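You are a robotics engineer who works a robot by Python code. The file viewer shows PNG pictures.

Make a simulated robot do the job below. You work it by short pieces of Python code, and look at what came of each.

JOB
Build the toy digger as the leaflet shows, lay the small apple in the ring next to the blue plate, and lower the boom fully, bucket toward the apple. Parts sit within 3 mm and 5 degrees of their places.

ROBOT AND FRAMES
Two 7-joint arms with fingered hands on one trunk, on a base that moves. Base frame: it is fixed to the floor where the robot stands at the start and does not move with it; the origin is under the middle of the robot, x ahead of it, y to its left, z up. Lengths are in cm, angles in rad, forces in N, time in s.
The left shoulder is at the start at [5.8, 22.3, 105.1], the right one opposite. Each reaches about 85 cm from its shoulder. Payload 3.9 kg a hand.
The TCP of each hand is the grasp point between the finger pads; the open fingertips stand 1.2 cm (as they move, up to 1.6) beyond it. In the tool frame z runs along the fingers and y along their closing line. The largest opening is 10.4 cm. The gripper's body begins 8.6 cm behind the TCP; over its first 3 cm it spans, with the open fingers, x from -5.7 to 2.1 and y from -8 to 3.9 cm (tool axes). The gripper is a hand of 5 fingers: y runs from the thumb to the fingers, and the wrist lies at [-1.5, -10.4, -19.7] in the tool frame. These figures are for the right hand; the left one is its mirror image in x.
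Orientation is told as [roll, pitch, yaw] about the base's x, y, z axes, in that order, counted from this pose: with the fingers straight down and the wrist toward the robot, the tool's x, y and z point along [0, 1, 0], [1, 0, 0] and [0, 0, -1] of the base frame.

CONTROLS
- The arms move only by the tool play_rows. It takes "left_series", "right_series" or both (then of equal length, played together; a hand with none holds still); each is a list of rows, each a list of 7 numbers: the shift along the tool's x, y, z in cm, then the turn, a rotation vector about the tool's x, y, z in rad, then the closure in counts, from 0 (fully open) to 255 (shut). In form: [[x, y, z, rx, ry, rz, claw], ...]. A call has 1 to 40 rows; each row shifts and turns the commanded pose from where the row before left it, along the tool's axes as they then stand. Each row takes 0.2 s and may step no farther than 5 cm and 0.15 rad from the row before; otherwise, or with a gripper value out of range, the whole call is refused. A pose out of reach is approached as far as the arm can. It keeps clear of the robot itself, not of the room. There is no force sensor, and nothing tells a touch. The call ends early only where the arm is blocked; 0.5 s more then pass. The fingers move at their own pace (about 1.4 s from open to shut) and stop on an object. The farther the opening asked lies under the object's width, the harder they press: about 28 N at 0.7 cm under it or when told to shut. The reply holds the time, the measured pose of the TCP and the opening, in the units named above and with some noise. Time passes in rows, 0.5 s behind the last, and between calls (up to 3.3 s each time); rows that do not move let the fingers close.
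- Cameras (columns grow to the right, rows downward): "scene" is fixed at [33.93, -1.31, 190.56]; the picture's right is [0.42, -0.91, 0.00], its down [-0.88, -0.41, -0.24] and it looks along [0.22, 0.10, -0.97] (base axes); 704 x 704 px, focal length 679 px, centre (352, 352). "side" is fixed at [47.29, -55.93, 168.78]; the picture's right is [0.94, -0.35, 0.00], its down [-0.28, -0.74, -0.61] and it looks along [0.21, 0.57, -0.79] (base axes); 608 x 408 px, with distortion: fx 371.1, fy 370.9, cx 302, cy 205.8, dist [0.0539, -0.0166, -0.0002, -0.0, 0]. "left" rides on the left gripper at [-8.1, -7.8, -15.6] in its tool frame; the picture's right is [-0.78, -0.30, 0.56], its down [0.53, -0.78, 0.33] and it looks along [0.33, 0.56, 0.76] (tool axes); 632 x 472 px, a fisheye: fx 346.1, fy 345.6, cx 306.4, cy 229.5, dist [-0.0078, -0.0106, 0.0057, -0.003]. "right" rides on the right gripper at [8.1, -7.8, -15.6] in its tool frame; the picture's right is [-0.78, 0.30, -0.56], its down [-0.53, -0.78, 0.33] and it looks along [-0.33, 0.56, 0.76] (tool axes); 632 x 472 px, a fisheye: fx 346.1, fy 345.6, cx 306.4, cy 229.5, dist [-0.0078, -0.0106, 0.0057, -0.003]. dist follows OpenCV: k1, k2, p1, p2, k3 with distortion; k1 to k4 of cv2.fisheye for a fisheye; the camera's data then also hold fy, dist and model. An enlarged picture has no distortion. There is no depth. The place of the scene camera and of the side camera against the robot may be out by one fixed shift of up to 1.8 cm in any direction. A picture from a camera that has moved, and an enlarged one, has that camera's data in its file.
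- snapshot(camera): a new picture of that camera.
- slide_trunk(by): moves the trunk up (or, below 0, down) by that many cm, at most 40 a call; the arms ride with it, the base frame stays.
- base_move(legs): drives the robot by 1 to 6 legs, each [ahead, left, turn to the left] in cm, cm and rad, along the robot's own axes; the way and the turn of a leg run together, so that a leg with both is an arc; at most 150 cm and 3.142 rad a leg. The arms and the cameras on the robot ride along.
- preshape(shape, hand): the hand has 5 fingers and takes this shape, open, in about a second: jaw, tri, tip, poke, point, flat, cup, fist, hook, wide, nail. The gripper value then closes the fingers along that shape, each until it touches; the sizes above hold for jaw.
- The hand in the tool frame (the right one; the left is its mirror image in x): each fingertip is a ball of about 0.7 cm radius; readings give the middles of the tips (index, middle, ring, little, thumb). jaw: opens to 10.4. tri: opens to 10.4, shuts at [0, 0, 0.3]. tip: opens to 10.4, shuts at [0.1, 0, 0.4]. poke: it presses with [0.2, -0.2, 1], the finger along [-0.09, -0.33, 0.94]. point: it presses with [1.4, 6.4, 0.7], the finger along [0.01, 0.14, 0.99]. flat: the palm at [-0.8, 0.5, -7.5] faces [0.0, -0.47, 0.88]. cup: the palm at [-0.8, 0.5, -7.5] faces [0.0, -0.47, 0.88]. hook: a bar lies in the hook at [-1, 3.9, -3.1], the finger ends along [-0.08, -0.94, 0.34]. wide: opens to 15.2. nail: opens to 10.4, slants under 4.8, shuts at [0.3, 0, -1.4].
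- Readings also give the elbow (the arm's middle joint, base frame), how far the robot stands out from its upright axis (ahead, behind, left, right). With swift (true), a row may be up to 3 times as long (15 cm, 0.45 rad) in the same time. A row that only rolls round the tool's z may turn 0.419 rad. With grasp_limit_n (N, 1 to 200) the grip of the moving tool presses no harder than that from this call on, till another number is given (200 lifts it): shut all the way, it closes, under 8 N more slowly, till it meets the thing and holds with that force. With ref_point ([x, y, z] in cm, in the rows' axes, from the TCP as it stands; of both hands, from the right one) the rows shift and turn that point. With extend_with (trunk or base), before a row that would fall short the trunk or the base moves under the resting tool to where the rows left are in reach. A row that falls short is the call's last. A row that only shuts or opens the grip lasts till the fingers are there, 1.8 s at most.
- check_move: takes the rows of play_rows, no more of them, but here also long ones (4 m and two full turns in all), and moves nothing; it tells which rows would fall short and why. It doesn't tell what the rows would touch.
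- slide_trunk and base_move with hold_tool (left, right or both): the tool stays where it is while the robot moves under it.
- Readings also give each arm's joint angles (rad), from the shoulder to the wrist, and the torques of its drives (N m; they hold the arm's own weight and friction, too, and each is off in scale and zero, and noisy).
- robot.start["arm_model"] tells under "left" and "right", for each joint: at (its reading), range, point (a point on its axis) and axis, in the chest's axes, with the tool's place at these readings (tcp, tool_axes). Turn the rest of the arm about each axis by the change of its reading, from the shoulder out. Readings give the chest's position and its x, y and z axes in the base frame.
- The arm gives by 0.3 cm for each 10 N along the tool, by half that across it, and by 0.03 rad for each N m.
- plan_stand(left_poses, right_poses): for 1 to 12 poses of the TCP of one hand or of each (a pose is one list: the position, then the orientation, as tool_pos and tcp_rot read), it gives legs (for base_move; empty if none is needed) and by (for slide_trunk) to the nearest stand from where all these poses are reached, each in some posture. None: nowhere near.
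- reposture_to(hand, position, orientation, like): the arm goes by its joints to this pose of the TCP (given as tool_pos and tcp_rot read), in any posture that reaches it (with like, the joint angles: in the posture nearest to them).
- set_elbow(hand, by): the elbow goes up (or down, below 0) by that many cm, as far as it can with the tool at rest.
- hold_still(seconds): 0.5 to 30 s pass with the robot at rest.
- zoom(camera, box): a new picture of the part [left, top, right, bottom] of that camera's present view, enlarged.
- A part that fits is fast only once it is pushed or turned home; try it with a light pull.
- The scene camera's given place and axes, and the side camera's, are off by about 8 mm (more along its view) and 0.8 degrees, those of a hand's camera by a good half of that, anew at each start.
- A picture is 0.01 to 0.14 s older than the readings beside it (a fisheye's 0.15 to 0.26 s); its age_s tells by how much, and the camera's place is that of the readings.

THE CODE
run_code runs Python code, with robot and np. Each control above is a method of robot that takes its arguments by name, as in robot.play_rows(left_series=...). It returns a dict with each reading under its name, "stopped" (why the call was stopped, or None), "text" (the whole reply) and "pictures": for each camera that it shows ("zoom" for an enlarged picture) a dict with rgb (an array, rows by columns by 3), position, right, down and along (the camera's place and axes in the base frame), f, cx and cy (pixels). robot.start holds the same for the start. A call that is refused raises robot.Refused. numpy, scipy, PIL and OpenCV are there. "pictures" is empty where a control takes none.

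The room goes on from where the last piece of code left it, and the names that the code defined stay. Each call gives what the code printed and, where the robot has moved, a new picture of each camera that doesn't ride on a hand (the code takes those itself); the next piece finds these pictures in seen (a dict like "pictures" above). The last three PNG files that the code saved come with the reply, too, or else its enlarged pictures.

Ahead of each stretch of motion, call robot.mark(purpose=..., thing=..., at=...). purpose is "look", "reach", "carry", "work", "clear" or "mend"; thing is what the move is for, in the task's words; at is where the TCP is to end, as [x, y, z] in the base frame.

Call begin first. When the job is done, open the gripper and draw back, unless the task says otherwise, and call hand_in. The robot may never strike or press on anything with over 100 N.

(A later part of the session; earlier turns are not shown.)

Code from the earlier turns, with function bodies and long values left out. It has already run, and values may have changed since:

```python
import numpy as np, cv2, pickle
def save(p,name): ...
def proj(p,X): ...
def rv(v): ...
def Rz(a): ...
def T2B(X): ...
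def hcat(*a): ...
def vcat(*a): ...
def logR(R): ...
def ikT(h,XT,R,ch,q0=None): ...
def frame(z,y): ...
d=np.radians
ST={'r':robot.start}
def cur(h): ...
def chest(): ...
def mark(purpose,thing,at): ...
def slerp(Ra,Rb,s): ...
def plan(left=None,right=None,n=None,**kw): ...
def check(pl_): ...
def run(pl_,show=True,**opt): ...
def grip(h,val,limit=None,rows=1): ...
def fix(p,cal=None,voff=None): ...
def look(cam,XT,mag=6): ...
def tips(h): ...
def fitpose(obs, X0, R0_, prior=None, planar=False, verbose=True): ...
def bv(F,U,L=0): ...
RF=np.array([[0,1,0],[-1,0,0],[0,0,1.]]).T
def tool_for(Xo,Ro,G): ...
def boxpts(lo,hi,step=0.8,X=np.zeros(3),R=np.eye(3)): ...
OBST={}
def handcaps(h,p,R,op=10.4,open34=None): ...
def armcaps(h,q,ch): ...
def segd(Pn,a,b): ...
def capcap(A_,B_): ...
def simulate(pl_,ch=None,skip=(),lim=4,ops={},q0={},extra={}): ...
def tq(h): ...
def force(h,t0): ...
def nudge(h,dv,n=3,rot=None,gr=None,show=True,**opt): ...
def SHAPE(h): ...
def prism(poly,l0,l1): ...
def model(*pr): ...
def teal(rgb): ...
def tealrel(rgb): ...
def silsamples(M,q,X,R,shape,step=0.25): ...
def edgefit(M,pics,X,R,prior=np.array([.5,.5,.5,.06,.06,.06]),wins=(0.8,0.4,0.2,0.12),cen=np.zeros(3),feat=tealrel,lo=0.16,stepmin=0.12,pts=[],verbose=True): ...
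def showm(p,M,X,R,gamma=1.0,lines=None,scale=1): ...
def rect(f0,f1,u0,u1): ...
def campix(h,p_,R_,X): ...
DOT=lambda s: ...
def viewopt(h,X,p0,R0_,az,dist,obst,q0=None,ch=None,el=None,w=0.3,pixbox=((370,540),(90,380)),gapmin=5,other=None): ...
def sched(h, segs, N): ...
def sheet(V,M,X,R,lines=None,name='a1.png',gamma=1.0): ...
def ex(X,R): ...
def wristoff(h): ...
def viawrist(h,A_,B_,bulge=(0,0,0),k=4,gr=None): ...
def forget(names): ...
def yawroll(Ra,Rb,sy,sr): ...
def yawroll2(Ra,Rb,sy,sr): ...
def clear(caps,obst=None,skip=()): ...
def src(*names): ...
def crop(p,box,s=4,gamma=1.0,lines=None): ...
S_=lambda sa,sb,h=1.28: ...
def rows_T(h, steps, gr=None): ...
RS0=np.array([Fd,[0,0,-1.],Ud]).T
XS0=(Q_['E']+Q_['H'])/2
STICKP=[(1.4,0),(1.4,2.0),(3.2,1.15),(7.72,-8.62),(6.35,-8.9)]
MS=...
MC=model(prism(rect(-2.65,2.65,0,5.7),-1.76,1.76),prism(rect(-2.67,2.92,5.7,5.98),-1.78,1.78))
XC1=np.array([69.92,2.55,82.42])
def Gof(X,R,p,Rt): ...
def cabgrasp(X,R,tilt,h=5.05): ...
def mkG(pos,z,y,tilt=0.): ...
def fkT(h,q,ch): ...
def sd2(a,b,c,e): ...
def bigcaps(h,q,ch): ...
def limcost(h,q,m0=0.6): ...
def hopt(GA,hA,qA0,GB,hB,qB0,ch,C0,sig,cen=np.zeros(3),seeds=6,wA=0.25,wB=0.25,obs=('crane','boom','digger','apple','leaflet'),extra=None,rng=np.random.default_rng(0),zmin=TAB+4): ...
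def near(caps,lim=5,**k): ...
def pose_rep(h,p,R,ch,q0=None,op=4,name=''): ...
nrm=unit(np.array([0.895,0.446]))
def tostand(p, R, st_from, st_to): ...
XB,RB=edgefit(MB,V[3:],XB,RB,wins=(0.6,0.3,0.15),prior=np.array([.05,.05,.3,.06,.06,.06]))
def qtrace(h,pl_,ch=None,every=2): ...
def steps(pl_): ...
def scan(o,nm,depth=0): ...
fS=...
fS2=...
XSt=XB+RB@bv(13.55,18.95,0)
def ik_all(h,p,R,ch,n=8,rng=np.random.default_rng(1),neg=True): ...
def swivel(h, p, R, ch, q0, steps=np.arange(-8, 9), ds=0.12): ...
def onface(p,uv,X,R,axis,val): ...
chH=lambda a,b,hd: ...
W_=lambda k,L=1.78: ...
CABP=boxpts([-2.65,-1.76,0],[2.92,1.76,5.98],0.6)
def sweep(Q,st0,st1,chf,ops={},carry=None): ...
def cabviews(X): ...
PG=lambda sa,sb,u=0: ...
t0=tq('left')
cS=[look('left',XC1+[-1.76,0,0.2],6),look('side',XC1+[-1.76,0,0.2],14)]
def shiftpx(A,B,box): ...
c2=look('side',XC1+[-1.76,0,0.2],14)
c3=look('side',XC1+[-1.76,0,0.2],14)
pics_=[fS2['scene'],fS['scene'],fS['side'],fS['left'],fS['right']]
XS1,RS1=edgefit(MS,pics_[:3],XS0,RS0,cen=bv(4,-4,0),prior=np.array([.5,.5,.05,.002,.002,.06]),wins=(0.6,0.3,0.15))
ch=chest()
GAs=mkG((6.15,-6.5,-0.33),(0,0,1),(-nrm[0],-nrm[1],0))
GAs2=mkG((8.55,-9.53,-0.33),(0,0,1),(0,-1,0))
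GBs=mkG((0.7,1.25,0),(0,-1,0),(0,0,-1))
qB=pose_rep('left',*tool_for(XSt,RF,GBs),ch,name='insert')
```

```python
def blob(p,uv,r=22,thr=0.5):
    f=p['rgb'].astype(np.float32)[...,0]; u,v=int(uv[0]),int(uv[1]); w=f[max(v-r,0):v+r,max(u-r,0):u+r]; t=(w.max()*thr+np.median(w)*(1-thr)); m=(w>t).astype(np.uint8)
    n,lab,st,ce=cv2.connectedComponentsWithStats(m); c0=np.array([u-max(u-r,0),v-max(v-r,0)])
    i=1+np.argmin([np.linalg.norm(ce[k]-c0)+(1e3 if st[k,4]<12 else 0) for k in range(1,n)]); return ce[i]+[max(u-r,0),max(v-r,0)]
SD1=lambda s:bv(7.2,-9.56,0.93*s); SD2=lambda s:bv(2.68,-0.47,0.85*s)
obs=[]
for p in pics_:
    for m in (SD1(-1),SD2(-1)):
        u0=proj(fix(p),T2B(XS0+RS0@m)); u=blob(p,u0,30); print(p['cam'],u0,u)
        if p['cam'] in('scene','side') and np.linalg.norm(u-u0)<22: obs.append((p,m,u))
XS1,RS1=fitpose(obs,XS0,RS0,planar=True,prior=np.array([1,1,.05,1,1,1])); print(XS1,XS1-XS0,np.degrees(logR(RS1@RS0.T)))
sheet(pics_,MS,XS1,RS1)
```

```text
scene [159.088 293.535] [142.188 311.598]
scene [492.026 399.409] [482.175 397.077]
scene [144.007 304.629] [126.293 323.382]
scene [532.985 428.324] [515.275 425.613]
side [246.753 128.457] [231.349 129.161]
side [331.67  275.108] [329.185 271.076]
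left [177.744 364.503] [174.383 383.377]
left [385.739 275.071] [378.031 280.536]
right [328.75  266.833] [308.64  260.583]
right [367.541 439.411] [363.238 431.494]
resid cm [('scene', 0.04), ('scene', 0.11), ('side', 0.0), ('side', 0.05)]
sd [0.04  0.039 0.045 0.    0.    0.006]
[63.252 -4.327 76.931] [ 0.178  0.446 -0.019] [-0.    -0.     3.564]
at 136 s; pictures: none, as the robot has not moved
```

```python
obs=[]
for p in pics_:
    for m in (SD1(-1),SD2(-1)):
        u0=proj(fix(p),T2B(XS1+RS1@m)); u=blob(p,u0,30); print(p['cam'],(u-u0).round(1))
        if p['cam'] in('scene','side'): obs.append((p,m,u))
XS1,RS1=fitpose(obs,XS1,RS1,planar=True,prior=np.array([1,1,.05,1,1,1])); print(XS1,RS1[:,0])
save(hcat(*[showm(p,MS,XS1,RS1) for p in (pics_[0],pics_[2],pics_[3])]),'s1.png')
```

```text
scene [1.2 1.2]
scene [1.4 0.2]
scene [1.5 1.6]
scene [-4.5  0.3]
side [-0.2  0.1]
side [0.9 0.5]
left [-1.6  1.6]
left [0.3 1.1]
right [-3.6 -3.2]
right [-2.4 -2.1]
resid cm [('scene', 0.02), ('scene', 0.02), ('scene', 0.03), ('scene', 0.13), ('side', 0.02), ('side', 0.03)]
sd [0.038 0.029 0.043 0.    0.    0.004]
[63.256 -4.342 76.925] [-0.81   0.586 -0.   ]
at 136 s; pictures: s1.png
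```

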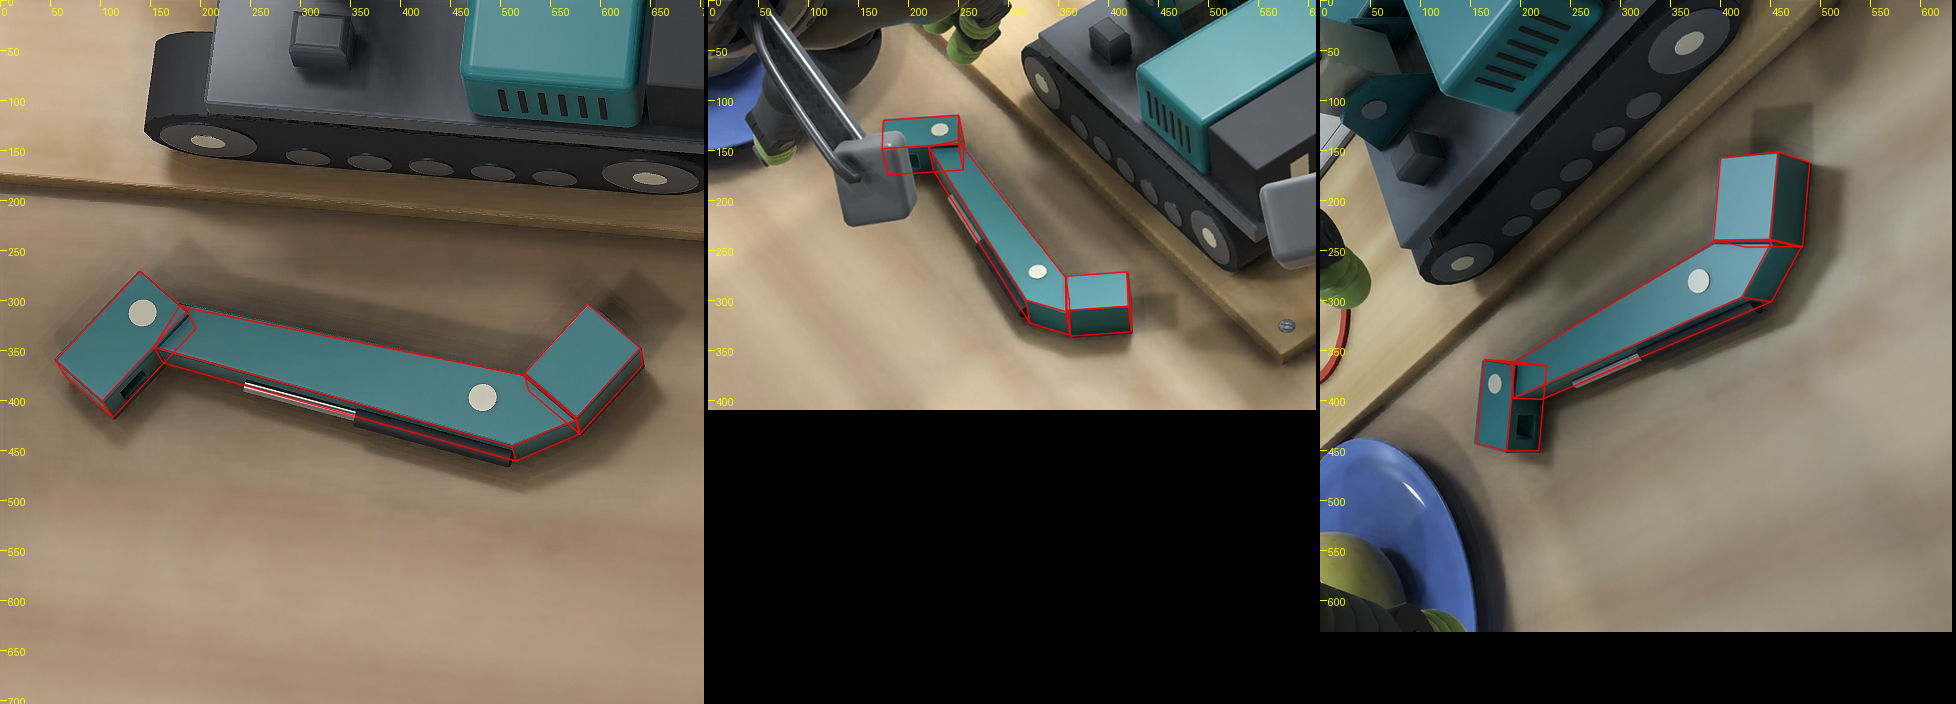

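```python
ch=chest(); _,XH,RH,qAh,qBh=o_block[0]
pBi,RBi=tool_for(XSt,RF,GBs); Lcaps=handcaps('left',pBi,RBi,1.8)+armcaps('left',qB,ch)
STKP=np.vstack([boxpts([-1.37,-.92,0],[1.37,.92,2],0.5),boxpts([6.32,-.92,-10.45],[9.87,.92,-8.62],0.5)]+[np.array([bv(*(np.array(a)*(1-t)+np.array(b)*t),l) for t in np.linspace(0,1,22) for l in(-.83,.83)]) for a,b in zip(STICKP,STICKP[1:]+STICKP[:1])])
def restpose(R,Fc=12.7,over=0.6):
    c=XB+RB@bv(Fc,16.42+(Fc-12.7)*0.51,0); p=c+R@[0,0,over-0.3]+[0,0,-4.0]
    BP=OBST['boom'][OBST['boom'][:,2]>98]
    for i in range(12):
        g=min(segd(BP,a,b).min()-r for n,a,b,r in handcaps('right',p,R,0) if n.startswith(('thumb','index','middle'))); p=p+[0,0,g*0.9]
    return p
rows=[]
for yaw in (45,60,75):
  for pit in (0,20,35):
    for roll in (-90,-60,-30,0):
        z=np.array([np.cos(d(yaw))*np.cos(d(pit)),np.sin(d(yaw))*np.cos(d(pit)),np.sin(d(pit))]); R=frame(z,[0,0,-1])@rv([0,0,d(roll)]); p=restpose(R)
        q=qAh.copy(); ok=True; pA,RA=fkT('right',qAh,ch); mm=9
        for s in np.linspace(0.2,1,5):
            q,e,m,el=ikT('right',pA*(1-s)+p*s,slerp(RA,R,s),ch,q); mm=min(mm,m-e)
        caps=handcaps('right',p,R,0)+armcaps('right',q,ch)
        rows.append((mm,yaw,pit,roll,p,q,capcap(caps,Lcaps)[0],near([c for c in caps if not c[0].startswith(('thumb','index','middle'))],3)))
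for r_ in sorted(rows,key=lambda o:-o[0])[:12]: print('%.2f'%r_[0],r_[1:4],r_[4].round(1),r_[5].round(2),r_[6],r_[7])
```

```text
0.56 (75, 20, 0) [74.4 16.5 96.8] [ 0.51  0.15 -0.54  1.36  1.13 -0.63  2.35] 6.9 {'boom': (-0.3, 'palm')}
0.52 (75, 35, 0) [74.3 16.4 98.9] [ 0.49  0.12 -0.52  1.25  1.72 -0.49  1.76] 4.9 {'boom': (-0.2, 'palm')}
0.49 (75, 35, -30) [ 74.3  16.4 100.6] [ 0.42  0.09 -0.58  1.35  1.17 -0.09  1.85] 3.4 {'boom': (0.2, 'palm')}
0.43 (75, 0, 0) [74.4 16.5 93.8] [ 0.55  0.03 -0.41  1.37  0.7  -1.05  2.58] 9.3 {'boom': (-0.4, 'palm')}
0.39 (75, 0, -30) [74.4 16.5 97. ] [ 0.47 -0.01 -0.45  1.53  0.28 -0.93  2.43] 6.7 {'boom': (-1.0, 'palm')}
0.39 (75, 35, -60) [ 74.3  16.4 101.5] [ 0.4  -0.01 -0.6   1.25  1.01  0.29  1.51] 2.4 {'boom': (0.0, 'palm')}
0.39 (75, 20, -30) [74.4 16.5 99.1] [ 0.37 -0.01 -0.41  1.48  0.52 -0.5   2.26] 4.8 {'boom': (-0.4, 'palm')}
0.37 (60, 35, 0) [ 74.4  16.4 100.9] [ 0.35 -0.03 -0.4   1.43  0.95 -0.34  2.31] 3.0 {'boom': (1.7, 'palm')}
0.36 (75, 35, -90) [ 74.3  16.4 101. ] [ 0.55 -0.04 -0.84  0.9   0.98  0.86  1.31] 2.6 {'boom': (0.0, 'palm'), 'cab': (0.7, 'flange')}
0.36 (75, 0, -60) [74.4 16.5 99.6] [ 0.38 -0.05 -0.48  1.57 -0.11 -0.68  2.25] 4.5 {'boom': (-1.7, 'palm')}
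0.28 (60, 20, 0) [74.4 16.4 99.5] [ 0.35 -0.12 -0.29  1.54  0.5  -0.71  2.63] 4.3 {'boom': (1.4, 'palm')}
0.27 (75, 20, -90) [ 74.4  16.5 100.1] [ 0.34 -0.13 -0.43  1.19  0.62  0.36  1.17] 3.4 {'boom': (-1.2, 'palm'), 'cab': (2.3, 'flange')}
at 136 s; pictures: none, as the robot has not moved
```

```python
GAs=GAs2
def toolpath(h,poses,q0,ch,n=6):
    q=q0.copy(); mm=9; w={}
    for (p0,R0_),(p1,R1) in zip(poses[:-1],poses[1:]):
        for s in np.linspace(0,1,n+1)[1:]:
            p,R=p0*(1-s)+p1*s,slerp(R0_,R1,s); q,e,m,el=ikT(h,p,R,ch,q); mm=min(mm,m-e)
            for k,v in clear(handcaps(h,p,R,2)+armcaps(h,q,ch)).items():
                if v[0]<w.get(k,(99,))[0]: w[k]=(round(float(v[0]),1),v[1])
    return q,round(float(mm),2),{k:v for k,v in w.items() if v[0]<4}
pickA=tool_for(XS1,RS1,GAs); qpick=ikT('right',*pickA,ch)[0]
for C in ((59,4,104),(60,8,104)):
  for yw in (-50,-60,-70):
    RH=Rz(d(yw))@RF; XH=np.array(C)-RH@bv(4,-3,0); A=tool_for(XH,RH,GAs); B=tool_for(XH,RH,GBs)
    qa,ma,wa=toolpath('right',[(pickA[0]+[0,0,6],pickA[1]),A],qpick,ch); qb,mb,wb=toolpath('left',[(pBi+[0,0,2.5],RBi),B],qB,ch)
    print(C,yw,'A',qa.round(2),ma,wa,'B',qb.round(2),mb,wb,'arms',capcap(bigcaps('right',qa,ch),bigcaps('left',qb,ch)))
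RH=Rz(d(-60))@RF; XH=np.array([59,4,104])-RH@bv(4,-3,0); A=tool_for(XH,RH,GAs); qa=toolpath('right',[(pickA[0]+[0,0,6],pickA[1]),A],qpick,ch)[0]
for yaw in (5,20):
  for pit in (5,15):
    for roll in (90,60):
        z=np.array([np.cos(d(yaw))*np.cos(d(pit)),np.sin(d(yaw))*np.cos(d(pit)),np.sin(d(pit))]); R=frame(z,[0,0,-1])@rv([0,0,d(roll)]); p=restpose(R)
        q,m,w=toolpath('right',[A,(p-R[:,2]*6,R)],qa,ch,10); q,e,m2,el=ikT('right',p,R,ch,q); caps=handcaps('right',p,R,0)+armcaps('right',q,ch)
        print(yaw,pit,roll,'y',R[:,1].round(2),p.round(1),q.round(2),m,round(m2-e,2),w,capcap(caps,Lcaps)[0],near(caps[3:],3),'ang',round(np.degrees(np.linalg.norm(logR(R@A[1].T)))))
```

```text
(59, 4, 104) -50 A [ 0.95  0.53 -1.06  1.35  1.91 -1.31  1.81] 0.67 {'boom': (1.4, 'palm'), 'cab': (0.6, 'little')} B [ 1.42  0.5  -1.27  1.97  1.41 -1.19  0.19] 0.54 {'boom': (1.2, 'middletip')} arms (np.float64(11.8), 'flange', 'palm')
(59, 4, 104) -60 A [ 0.84  0.6  -0.97  1.51  1.8  -1.18  2.  ] 0.76 {'boom': (1.6, 'palm'), 'cab': (0.6, 'little')} B [ 1.39  0.5  -1.24  1.92  1.54 -1.2  -0.06] 0.6 {'boom': (1.2, 'middletip')} arms (np.float64(11.8), 'flange', 'palm')
(59, 4, 104) -70 A [ 0.72  0.65 -0.86  1.67  1.64 -1.09  2.2 ] 0.79 {'boom': (1.9, 'palm'), 'cab': (0.5, 'little')} B [ 1.38  0.49 -1.21  1.85  1.66 -1.25 -0.3 ] 0.66 {'boom': (1.2, 'middletip')} arms (np.float64(11.8), 'flange', 'palm')
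(60, 8, 104) -50 A [ 0.99  0.4  -1.06  1.2   1.88 -1.32  1.8 ] 0.66 {'boom': (0.2, 'palm'), 'cab': (0.6, 'little')} B [ 1.4   0.58 -1.24  1.92  1.47 -1.19  0.05] 0.59 {'boom': (0.9, 'middletip')} arms (np.float64(11.8), 'flange', 'palm')
(60, 8, 104) -60 A [ 0.89  0.48 -0.97  1.38  1.76 -1.2   2.  ] 0.76 {'boom': (1.0, 'palm'), 'cab': (0.5, 'little')} B [ 1.38  0.57 -1.21  1.86  1.6  -1.22 -0.19] 0.65 {'boom': (0.9, 'middletip')} arms (np.float64(11.8), 'flange', 'palm')
(60, 8, 104) -70 A [ 0.78  0.53 -0.88  1.55  1.59 -1.1   2.21] 0.77 {'digger': (3.9, 'palm'), 'boom': (1.4, 'palm'), 'cab': (0.4, 'little')} B [ 1.36  0.55 -1.18  1.79  1.71 -1.28 -0.42] 0.72 {'boom': (0.9, 'middletip')} arms (np.float64(11.8), 'flange', 'palm')
5 5 90 y [-0.09  1.   -0.  ] [ 74.6  16.2 101.3] [ 0.38 -0.08 -0.63  1.5   2.29  0.37  2.48] 0.3 0.32 {'digger': (1.7, 'cam'), 'cw': (1.8, 'cam'), 'boom': (3.5, 'thumbtip')} 1.3 {'boom': (0.0, 'thumb')} ang 132
5 5 60 y [-0.03  0.87 -0.5 ] [ 74.6  16.2 100.8] [ 0.27 -0.4   0.18  1.74 -0.22 -0.72  3.  ] -44.11 -51.44 {'boom': (3.5, 'thumbtip')} 1.9 {'boom': (0.0, 'thumb')} ang 122
5 15 90 y [-0.09  1.   -0.  ] [ 74.6  16.2 101.4] [ 0.24 -0.34 -0.28  1.4   2.25 -0.07  2.05] -0.14 0.05 {'digger': (0.1, 'cam'), 'cw': (0.3, 'cam'), 'boom': (3.6, 'thumbtip'), 'cab': (2.4, 'cam')} 1.9 {'boom': (0.0, 'middletip')} ang 126
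5 15 60 y [ 0.05  0.87 -0.48] [ 74.6  16.2 101.1] [ 0.19 -0.4   0.09  1.6   0.16 -0.41  3.  ] -27.67 -32.68 {'boom': (3.6, 'thumbtip')} 2.5 {'boom': (0.0, 'thumb')} ang 118
20 5 90 y [-0.34  0.94 -0.  ] [ 74.6  16.3 101.1] [ 0.53  0.19 -0.83  1.53  2.58  0.23  2.56] 0.33 0.28 {'digger': (1.6, 'cam'), 'cw': (1.7, 'cam'), 'boom': (2.7, 'thumbtip')} 1.8 {'boom': (0.0, 'thumb')} ang 123
20 5 60 y [-0.26  0.83 -0.5 ] [ 74.6  16.3 100.5] [ 0.29 -0.4   0.15  1.68  0.22 -0.89  3.  ] -26.78 -29.94 {'boom': (2.8, 'thumbtip')} 2.4 {'boom': (0.0, 'thumb')} ang 110
20 15 90 y [-0.34  0.94 -0.  ] [ 74.6  16.3 101.4] [ 0.38  0.01 -0.56  1.43  2.3  -0.07  2.48] 0.43 0.42 {'digger': (-0.6, 'cam'), 'cw': (-0.2, 'cam'), 'boom': (2.7, 'thumbtip'), 'cab': (2.2, 'cam')} 2.2 {'boom': (0.0, 'middletip'), 'cab': (1.2, 'cam')} ang 117
20 15 60 y [-0.17  0.86 -0.48] [ 74.6  16.3 100.9] [ 0.23 -0.4   0.01  1.57  0.52 -0.6   3.  ] -11.09 -13.62 {'boom': (2.9, 'thumbtip')} 3.0 {'boom': (0.0, 'thumb')} ang 106
at 136 s; pictures: none, as the robot has not moved
```

```python
s8,c8=np.sin(d(8)),np.cos(d(8))
GAs=mkG((8.6,-9.53,-0.47),(-s8,0,c8),(0,-1,0)); pickA=tool_for(XS1,RS1,GAs); print(pickA[0]); qpick=pose_rep('right',*pickA,ch,op=3.9)
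pl,Rl=cur('left')
pl_={'left':sched('left',[(3,[(pl+[0,0,-0.05],Rl,80)]),(5,[(pl+[-1.0,0.1,2.6],Rl,80),(pl+[-5,1.5,7],Rl,80)])],8)}
simulate(pl_); steps(pl_)
mark('clear','cab',pl+[-5,1.5,7]); run(pl_)
c3=look('side',XC1+[-1.76,0,0.2],14); print('shift px',shiftpx(cS[1],c3,(335,215,405,272)))
cv=cabviews(XC1)+[look('scene',XC1+[0,0,3],8)]; sheet(cv,MC,XC1,RF)
```

```text
[61.872  8.42  77.395]
 right q [ 0.77  0.31 -1.38  1.54  0.27 -1.04  0.76] err 0.00 margin 0.72 elbow [ 53. -29. 102.] {'digger': (2.0, 'little'), 'apple': (4.9, 'index'), 'cab': (2.2, 'palm'), 'table': (-0.4, 'indextip')}
sim left 8 rows err 0.00 margin 0.71 [ 1.07  0.48 -1.3   1.71  1.31 -0.83 -1.07] elbow [ 32.  34. 110.]
  near: {('left', 'crane'): (6.3, 'fore', 0), ('left', 'digger'): (-0.3, 'indextip', 2), ('left', 'boom'): (1.1, 'little', 0), ('left', 'cab'): (-0.7, 'thumbtip', 1)} arm-arm (np.float64(18.5), 'palm', 'indextip', 5)
left 8 max step 2.75 cm 0.000 rad
t 138.9 base [20.246 -9.986  0.391] chest [ 17.357 -10.946 124.6  ]
  left [64.811  3.811 94.76 ] y [ 0.007 -1.    -0.003] z [ 0.551  0.007 -0.834] open 7.16 q [ 1.44  0.49 -1.78  1.72  1.51 -0.48 -0.97]
  right [ 74.223 -16.945 112.98 ] y [0.589 0.808 0.001] z [-0.345  0.252 -0.904] open 4.36 q [ 1.2   1.09 -0.87  1.6   1.84 -1.31  0.04]
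  miss left [-0.042 -0.022  0.16 ] [ 0.    -0.003  0.006]
shift px [4.05 1.04 0.98]
at 139 s; pictures: scene, side, a1.png
```

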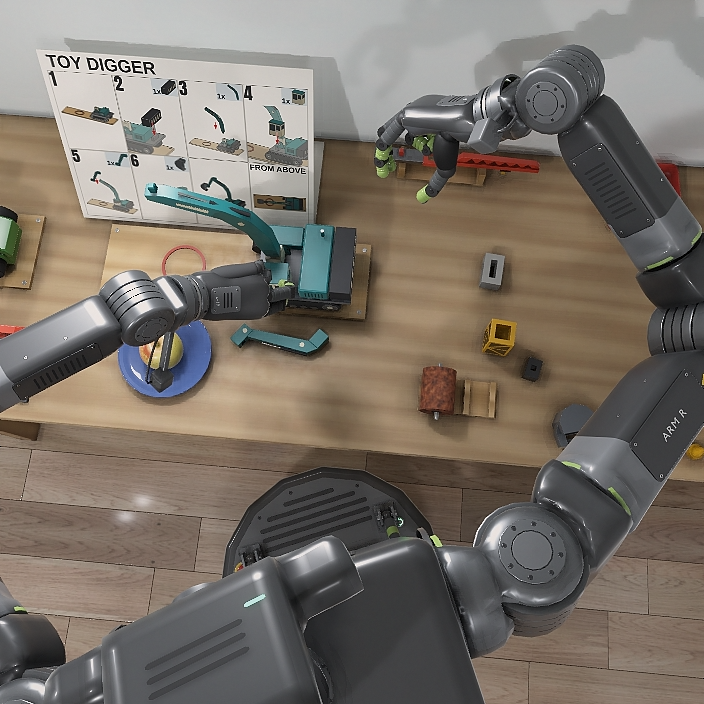

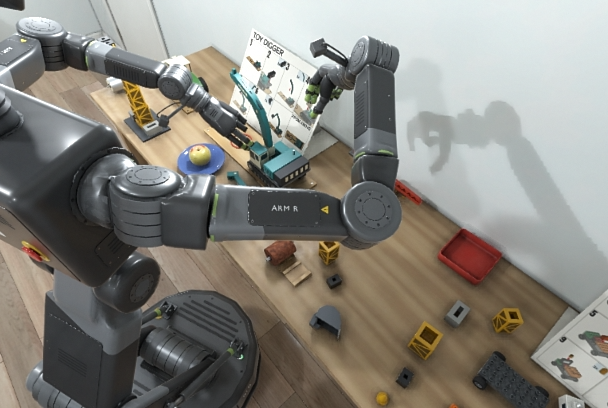

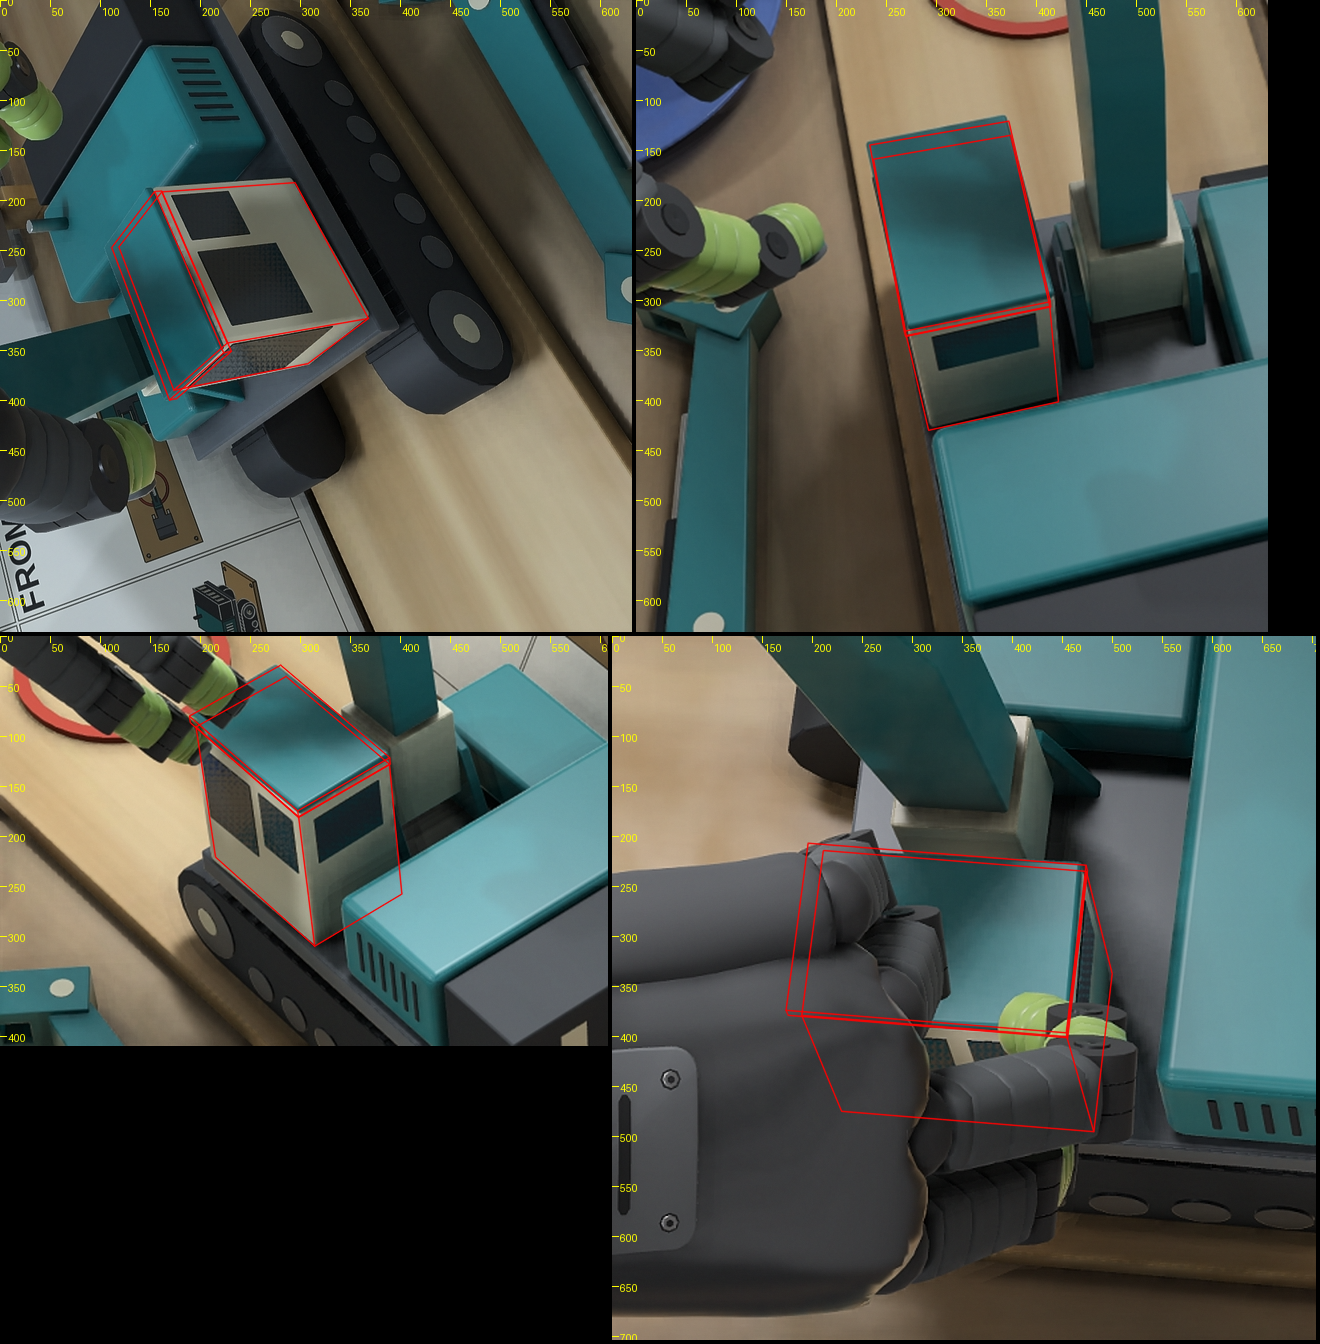

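```python
save(vcat(hcat(crop(cS[1],(200,100,440,290),4),crop(c3,(200,100,440,290),4))),'b.png')
print(shiftpx(cS[1],c3,(222,120,262,185)),shiftpx(cS[1],c3,(280,125,305,150)),shiftpx(cS[1],c3,(350,245,395,275)),shiftpx(cS[1],c3,(200,200,270,290)))
```

```text
[-1.97  1.25  0.99] [1.03 1.74 0.99] [3.57 0.56 0.98] [0.03 0.03 1.  ]
at 139 s; pictures: b.png
```

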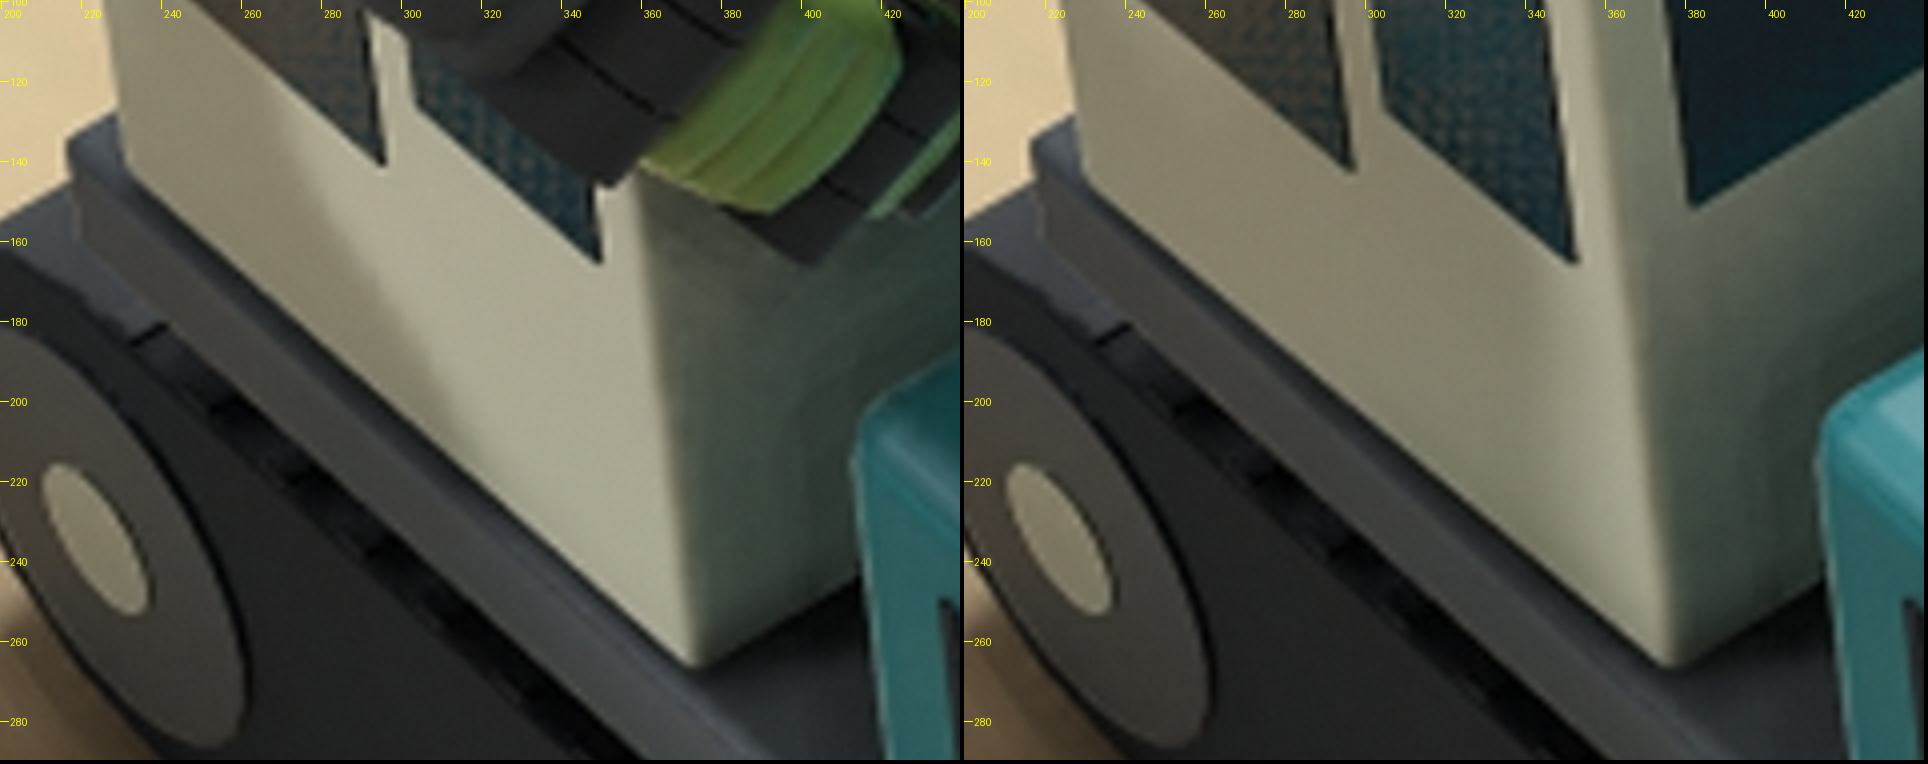

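```python
pl,Rl=cur('left'); pr0=np.array([69.95,3.0,89.85]); t0=tq('left')
pl_={'left':sched('left',[(6,[(pr0+[-0.6,0.1,2.2],Rl,255),(pr0+[0,0,0.4],Rl,255,2)]),(3,[(pr0+[0,0,-0.95],Rl,255)])],9)}
simulate(pl_); mark('mend','cab',pr0); run(pl_); print('force',force('left',t0))
c4=look('side',XC1+[-1.76,0,0.2],14); print(shiftpx(c3,c4,(222,120,262,185)),shiftpx(c3,c4,(280,125,305,150)),shiftpx(c3,c4,(350,245,395,275)))
cv=cabviews(XC1+[0,0,3]); sheet(cv,MC,XC1,RF)
```

```text
sim left 9 rows err 0.00 margin 0.72 [ 1.03  0.32 -1.33  1.37  1.41 -0.74 -1.31] elbow [ 35.  29. 109.]
  near: {('left', 'crane'): (6.5, 'fore', 8), ('left', 'digger'): (1.9, 'middletip', 8), ('left', 'boom'): (0.9, 'little', 8), ('left', 'cab'): (-0.6, 'indextip', 8)} arm-arm (np.float64(18.0), 'palm', 'indextip', 2)
t 141.1 base [20.242 -9.995  0.391] chest [ 17.385 -11.127 124.43 ]
  left [70.121  2.394 90.31 ] y [ 0.003 -1.     0.018] z [ 0.562 -0.013 -0.827] open 0.01 q [ 1.31  0.34 -1.72  1.41  1.71 -0.47 -1.28]
  right [ 74.096 -16.972 113.06 ] y [0.589 0.808 0.003] z [-0.343  0.254 -0.904] open 4.36 q [ 1.21  1.08 -0.87  1.6   1.84 -1.32  0.05]
  miss left [ 0.171 -0.606  1.41 ] [-0.021 -0.013 -0.004]
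force [ 3.695 -8.018 19.118]
[0.18 0.   1.  ] [-0.17 -0.19  0.98] [-0.39 -0.47  1.  ]
at 141 s; pictures: scene, side, a1.png
```

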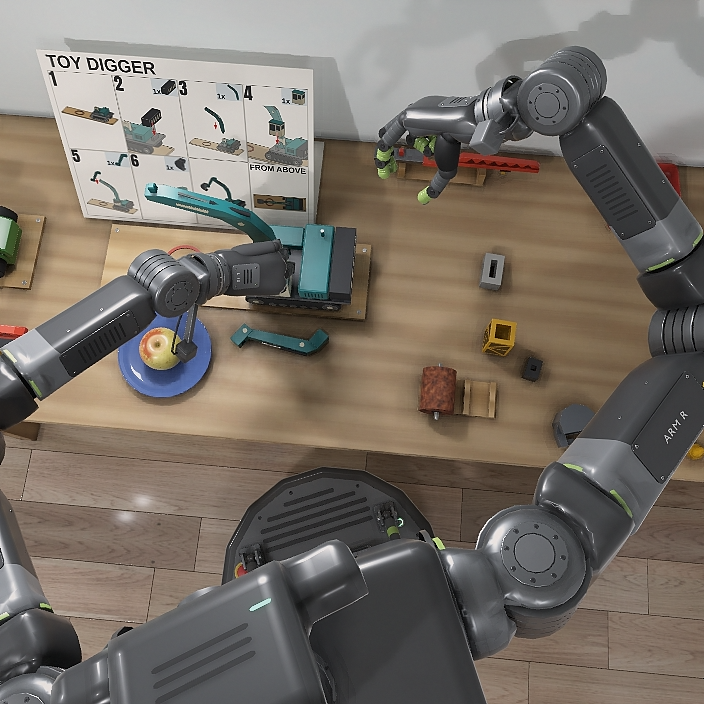

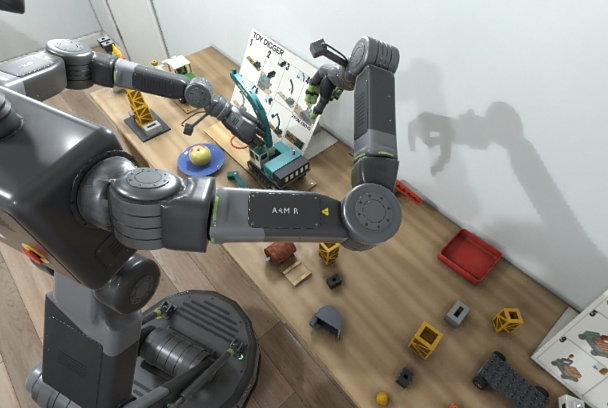

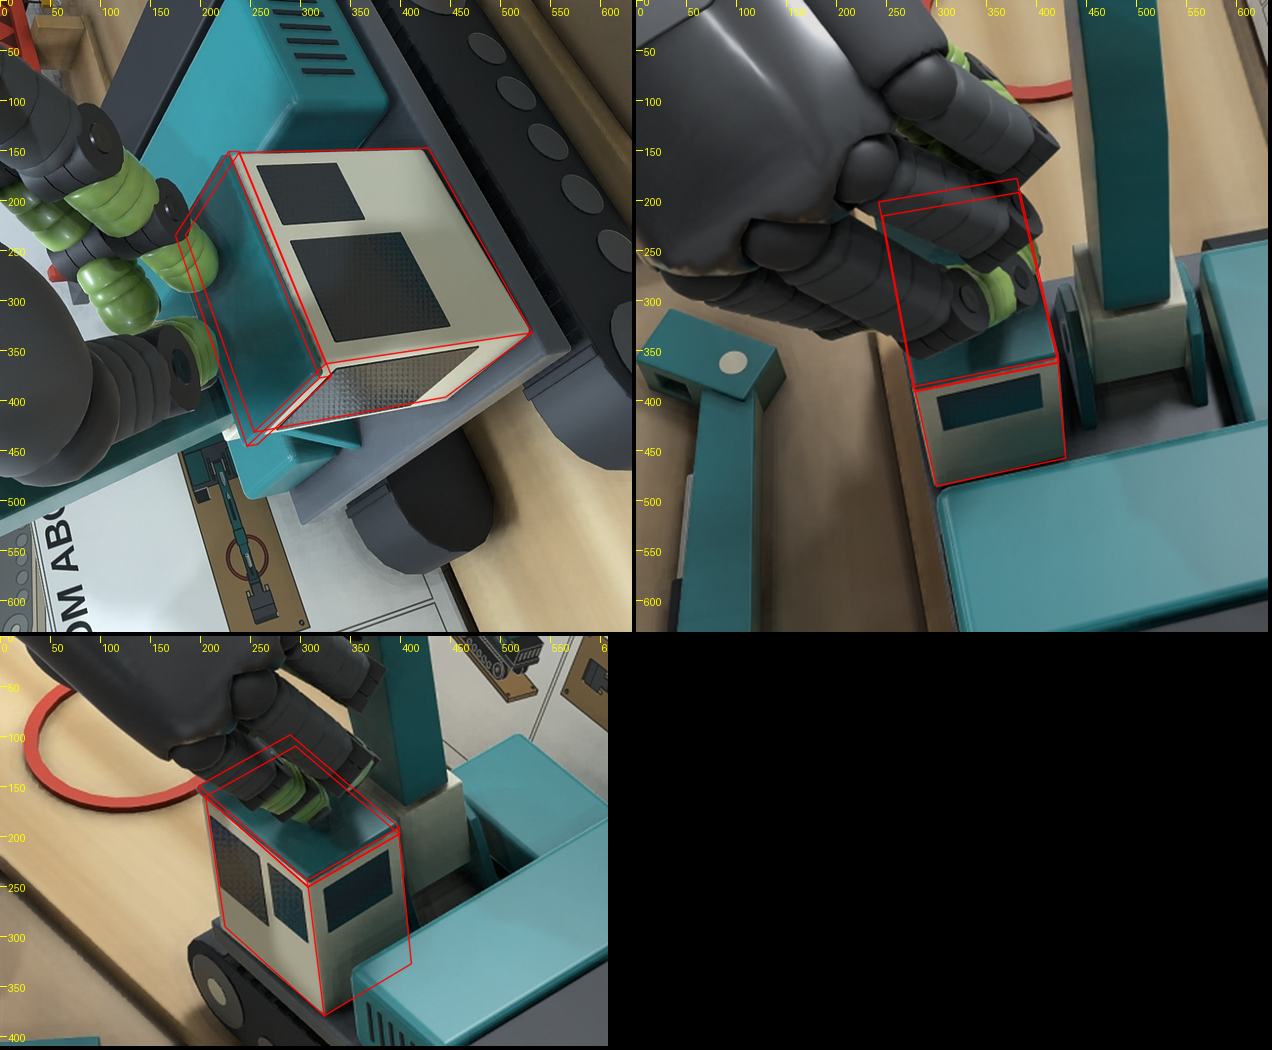

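```python
Lcmd=(pr0+[0,0,-0.95],Rl)
RH=Rz(d(-62))@RF; XH=np.array([56.5,3,104])-RH@bv(4,-3,0); A=tool_for(XH,RH,GAs); B=tool_for(XH,RH,GBs); print(A[0],B[0])
pl,Rl2=cur('left'); pr,Rr=cur('right')
waitL=(B[0]+[-1,14,5],B[1])
N=22
lw=[(12,[(pl+[-1.2,0.8,3],Rl,255,1.5),(pl+[-9,7,11],slerp(Rl,B[1],0.5),200),(*waitL,150)]),(N-12,None)]
rw=[(3,None),(N-3,[(np.array([62,-9,99.]),slerp(Rr,pickA[1],0.6),160),(pickA[0]+[-3.5,-1,10],pickA[1],160),(pickA[0]+[-0.5,0,3.2],pickA[1],160,1.6)])]
pl_={'left':sched('left',lw,N),'right':sched('right',rw,N)}
pl_['left']=((*Lcmd,255),pl_['left'][1])
Q=simulate(pl_); steps(pl_); check(pl_)
```

```text
[60.782  4.745 97.47 ] [ 53.586   1.451 108.25 ]
sim left 22 rows err 0.00 margin 0.62 [ 1.45  0.83 -1.14  1.89  1.86 -1.33 -0.41] elbow [ 25.  41. 123.]
sim right 22 rows err 0.00 margin 0.31 [ 0.87  0.34 -1.45  1.61  0.34 -1.1   0.83] elbow [ 55. -29. 104.]
  near: {('left', 'crane'): (6.5, 'fore', 0), ('left', 'digger'): (3.7, 'indextip', 0), ('left', 'boom'): (1.5, 'little', 0), ('left', 'cab'): (1.1, 'indextip', 0), ('right', 'digger'): (3.7, 'middle', 21), ('right', 'cab'): (2.6, 'palm', 21), ('right', 'table'): (2.8, 'indextip', 21)} arm-arm (np.float64(7.7), 'indextip', 'wrist', 17)
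left 22 max step 3.30 cm 0.097 rad
right 22 max step 3.06 cm 0.053 rad
every row is in reach
left fingertips at the last pose, as now bent (base frame): [[43.6, 32.0, 112.8], [44.6, 33.5, 113.0], [44.9, 35.4, 118.8], [45.6, 36.4, 119.5], [43.0, 33.6, 113.0]]
right fingertips at the last pose, as now bent (base frame): [[54.5, 32.3, 79.9], [56.2, 31.9, 80.2], [56.0, 28.3, 86.3], [56.9, 27.8, 87.1], [53.8, 26.6, 80.2]]
at 141 s; pictures: scene, side
```

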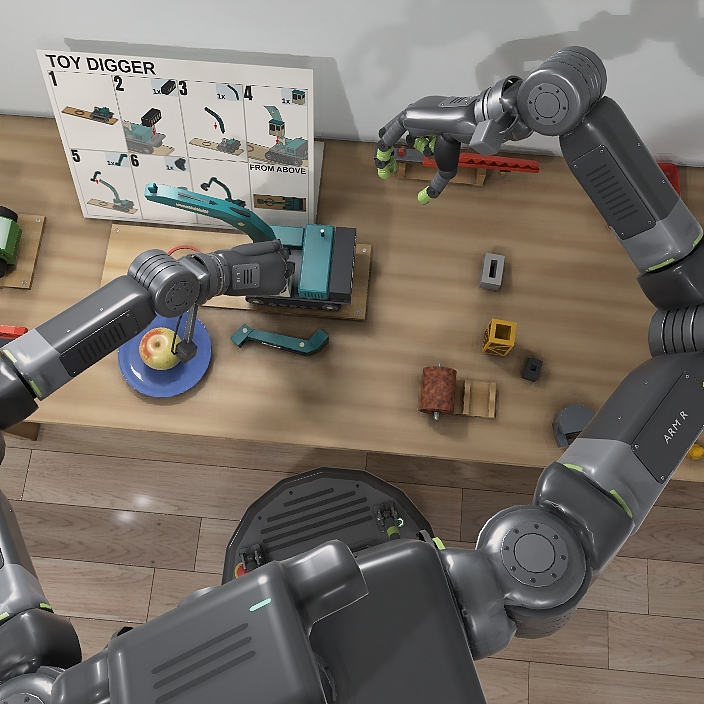

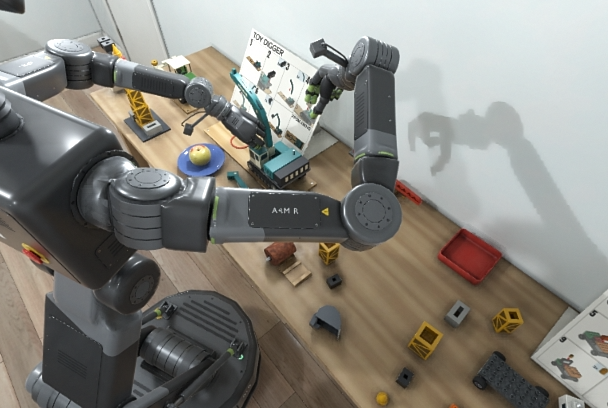

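```python
mark('reach','stick',pickA[0]); run(pl_)
c5=look('side',XC1+[-1.76,0,0.2],14)
g0=XS1+RS1@bv(8,-9,0)
sv=[look('right',g0,3),look('left',g0,5),look('scene',g0,8)]; save(hcat(*[showm(p,MS,XS1,RS1) for p in sv]),'a.png')
print(tips('right'))
```

```text
t 146.7 base [20.246 -9.986  0.391] chest [ 17.369 -10.801 124.57 ]
  left [ 52.632  15.588 113.24 ] y [ 0.469 -0.883  0.   ] z [ 0.  0. -1.] open 4.12 q [ 1.84  0.88 -1.63  1.9   2.08 -1.07 -0.51]
  right [61.342  8.47  80.39 ] y [ 0.585  0.811 -0.007] z [ 0.107 -0.086 -0.99 ] open 3.98 q [ 0.85  0.34 -1.42  1.62  0.34 -1.11  0.8 ]
  miss left [ 0.046  0.137 -0.01 ] [-0.  0. -0.]
  miss right [-0.03   0.049 -0.205] [-0.005  0.005  0.001]
[[62.2   11.188 79.843]
 [63.633 10.008 80.101]
 [62.305  6.912 86.163]
 [63.022  6.205 87.069]
 [59.74   6.219 80.059]]
at 147 s; pictures: scene, side, a.png
```

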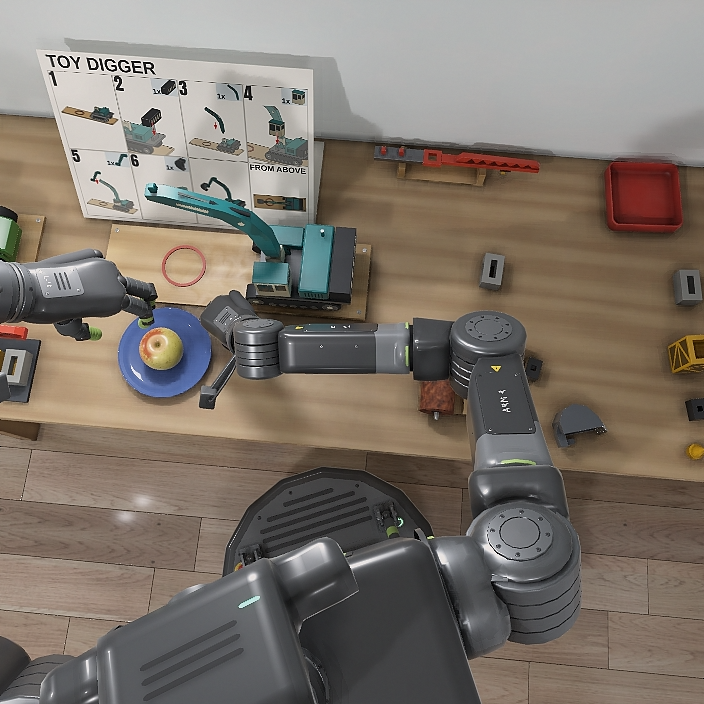

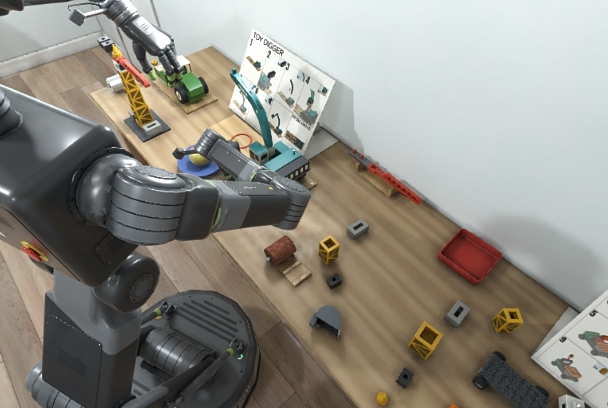

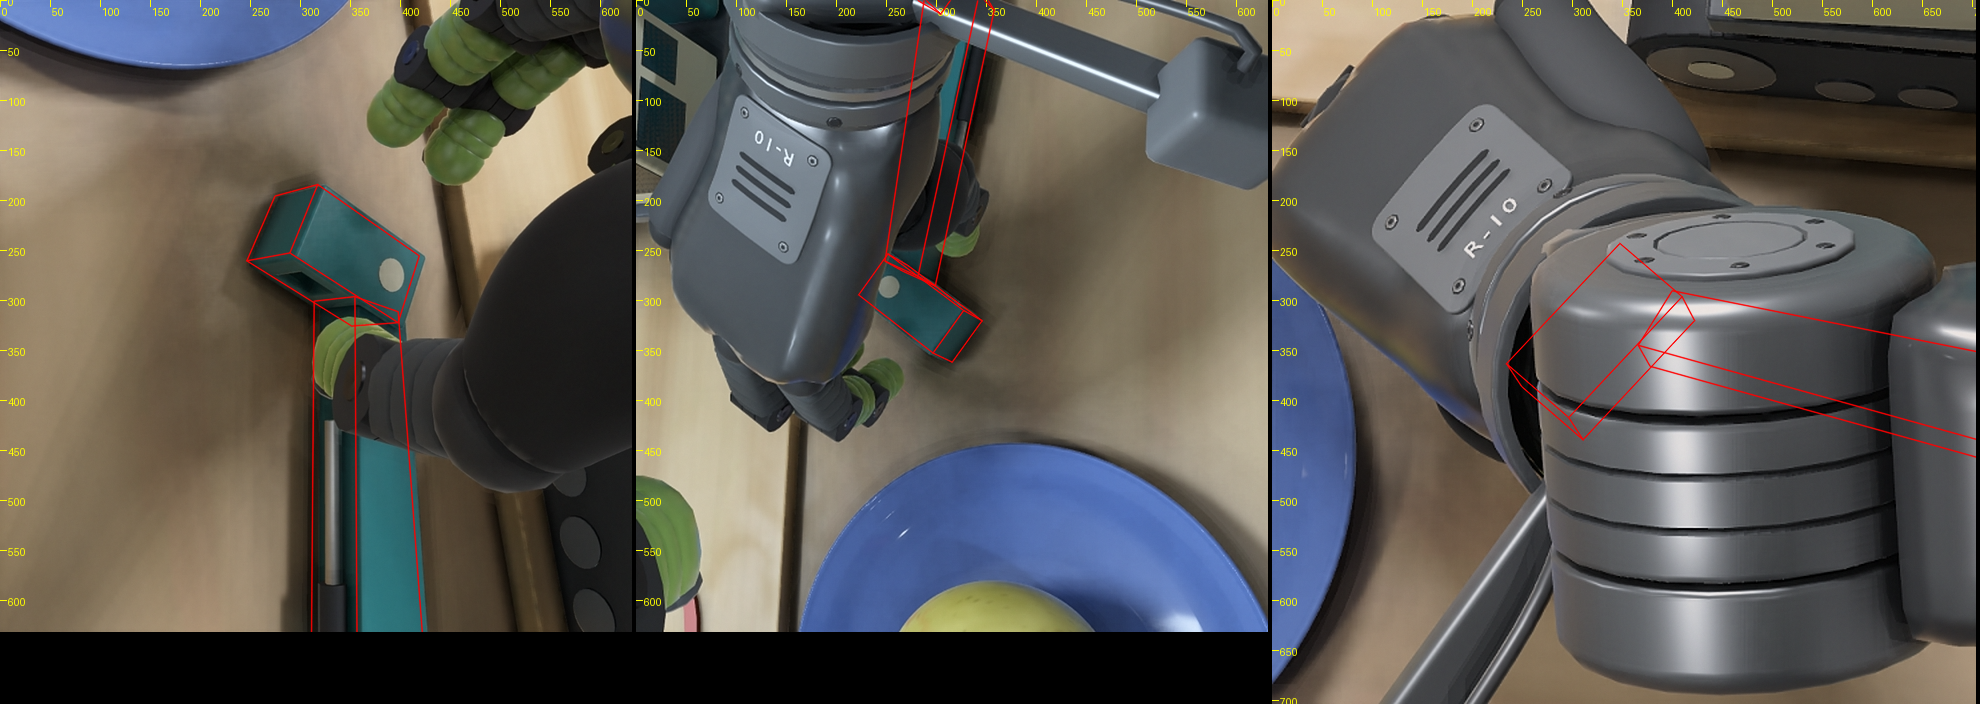

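```python
XS1=XS1+np.array([0.08,0,0])
GAs=mkG((8.65,-9.53,-0.58),(-s8,0,c8),(0,-1,0)); pickA=tool_for(XS1,RS1,GAs); print(pickA[0])
t0=tq('right')
pl_=plan(right=[(pickA[0]+[-0.1,0,1.6],pickA[1],160),(*pickA,175)],n=4); run(pl_,show=False); print(cur('right')[0]-pickA[0],force('right',t0))
grip('right',255,rows=3); print(cur('right')[0]-pickA[0],force('right',t0))
sv=[look('right',g0,3),look('left',g0,5),look('right',XS1+RS1@bv(2,0,0),2.5)]; save(hcat(*[showm(p,MS,XS1,RS1) for p in sv]),'a.png')
```

```text
[61.912  8.45  77.505]
[0.035 0.04  0.095] [ 2.184  1.474 -1.216]
grip right open 1.18 [[0.96, 1.15, 0.34], [-0.68, 1.47, 0.37], [-2.49, -0.75, -6.07], [-3.67, -0.84, -6.69], [-0.1, -1.29, 0.18]]
[ 0.049 -0.008  0.185] [ 0.031 -0.025  1.287]
at 149 s; pictures: scene, side, a.png
```

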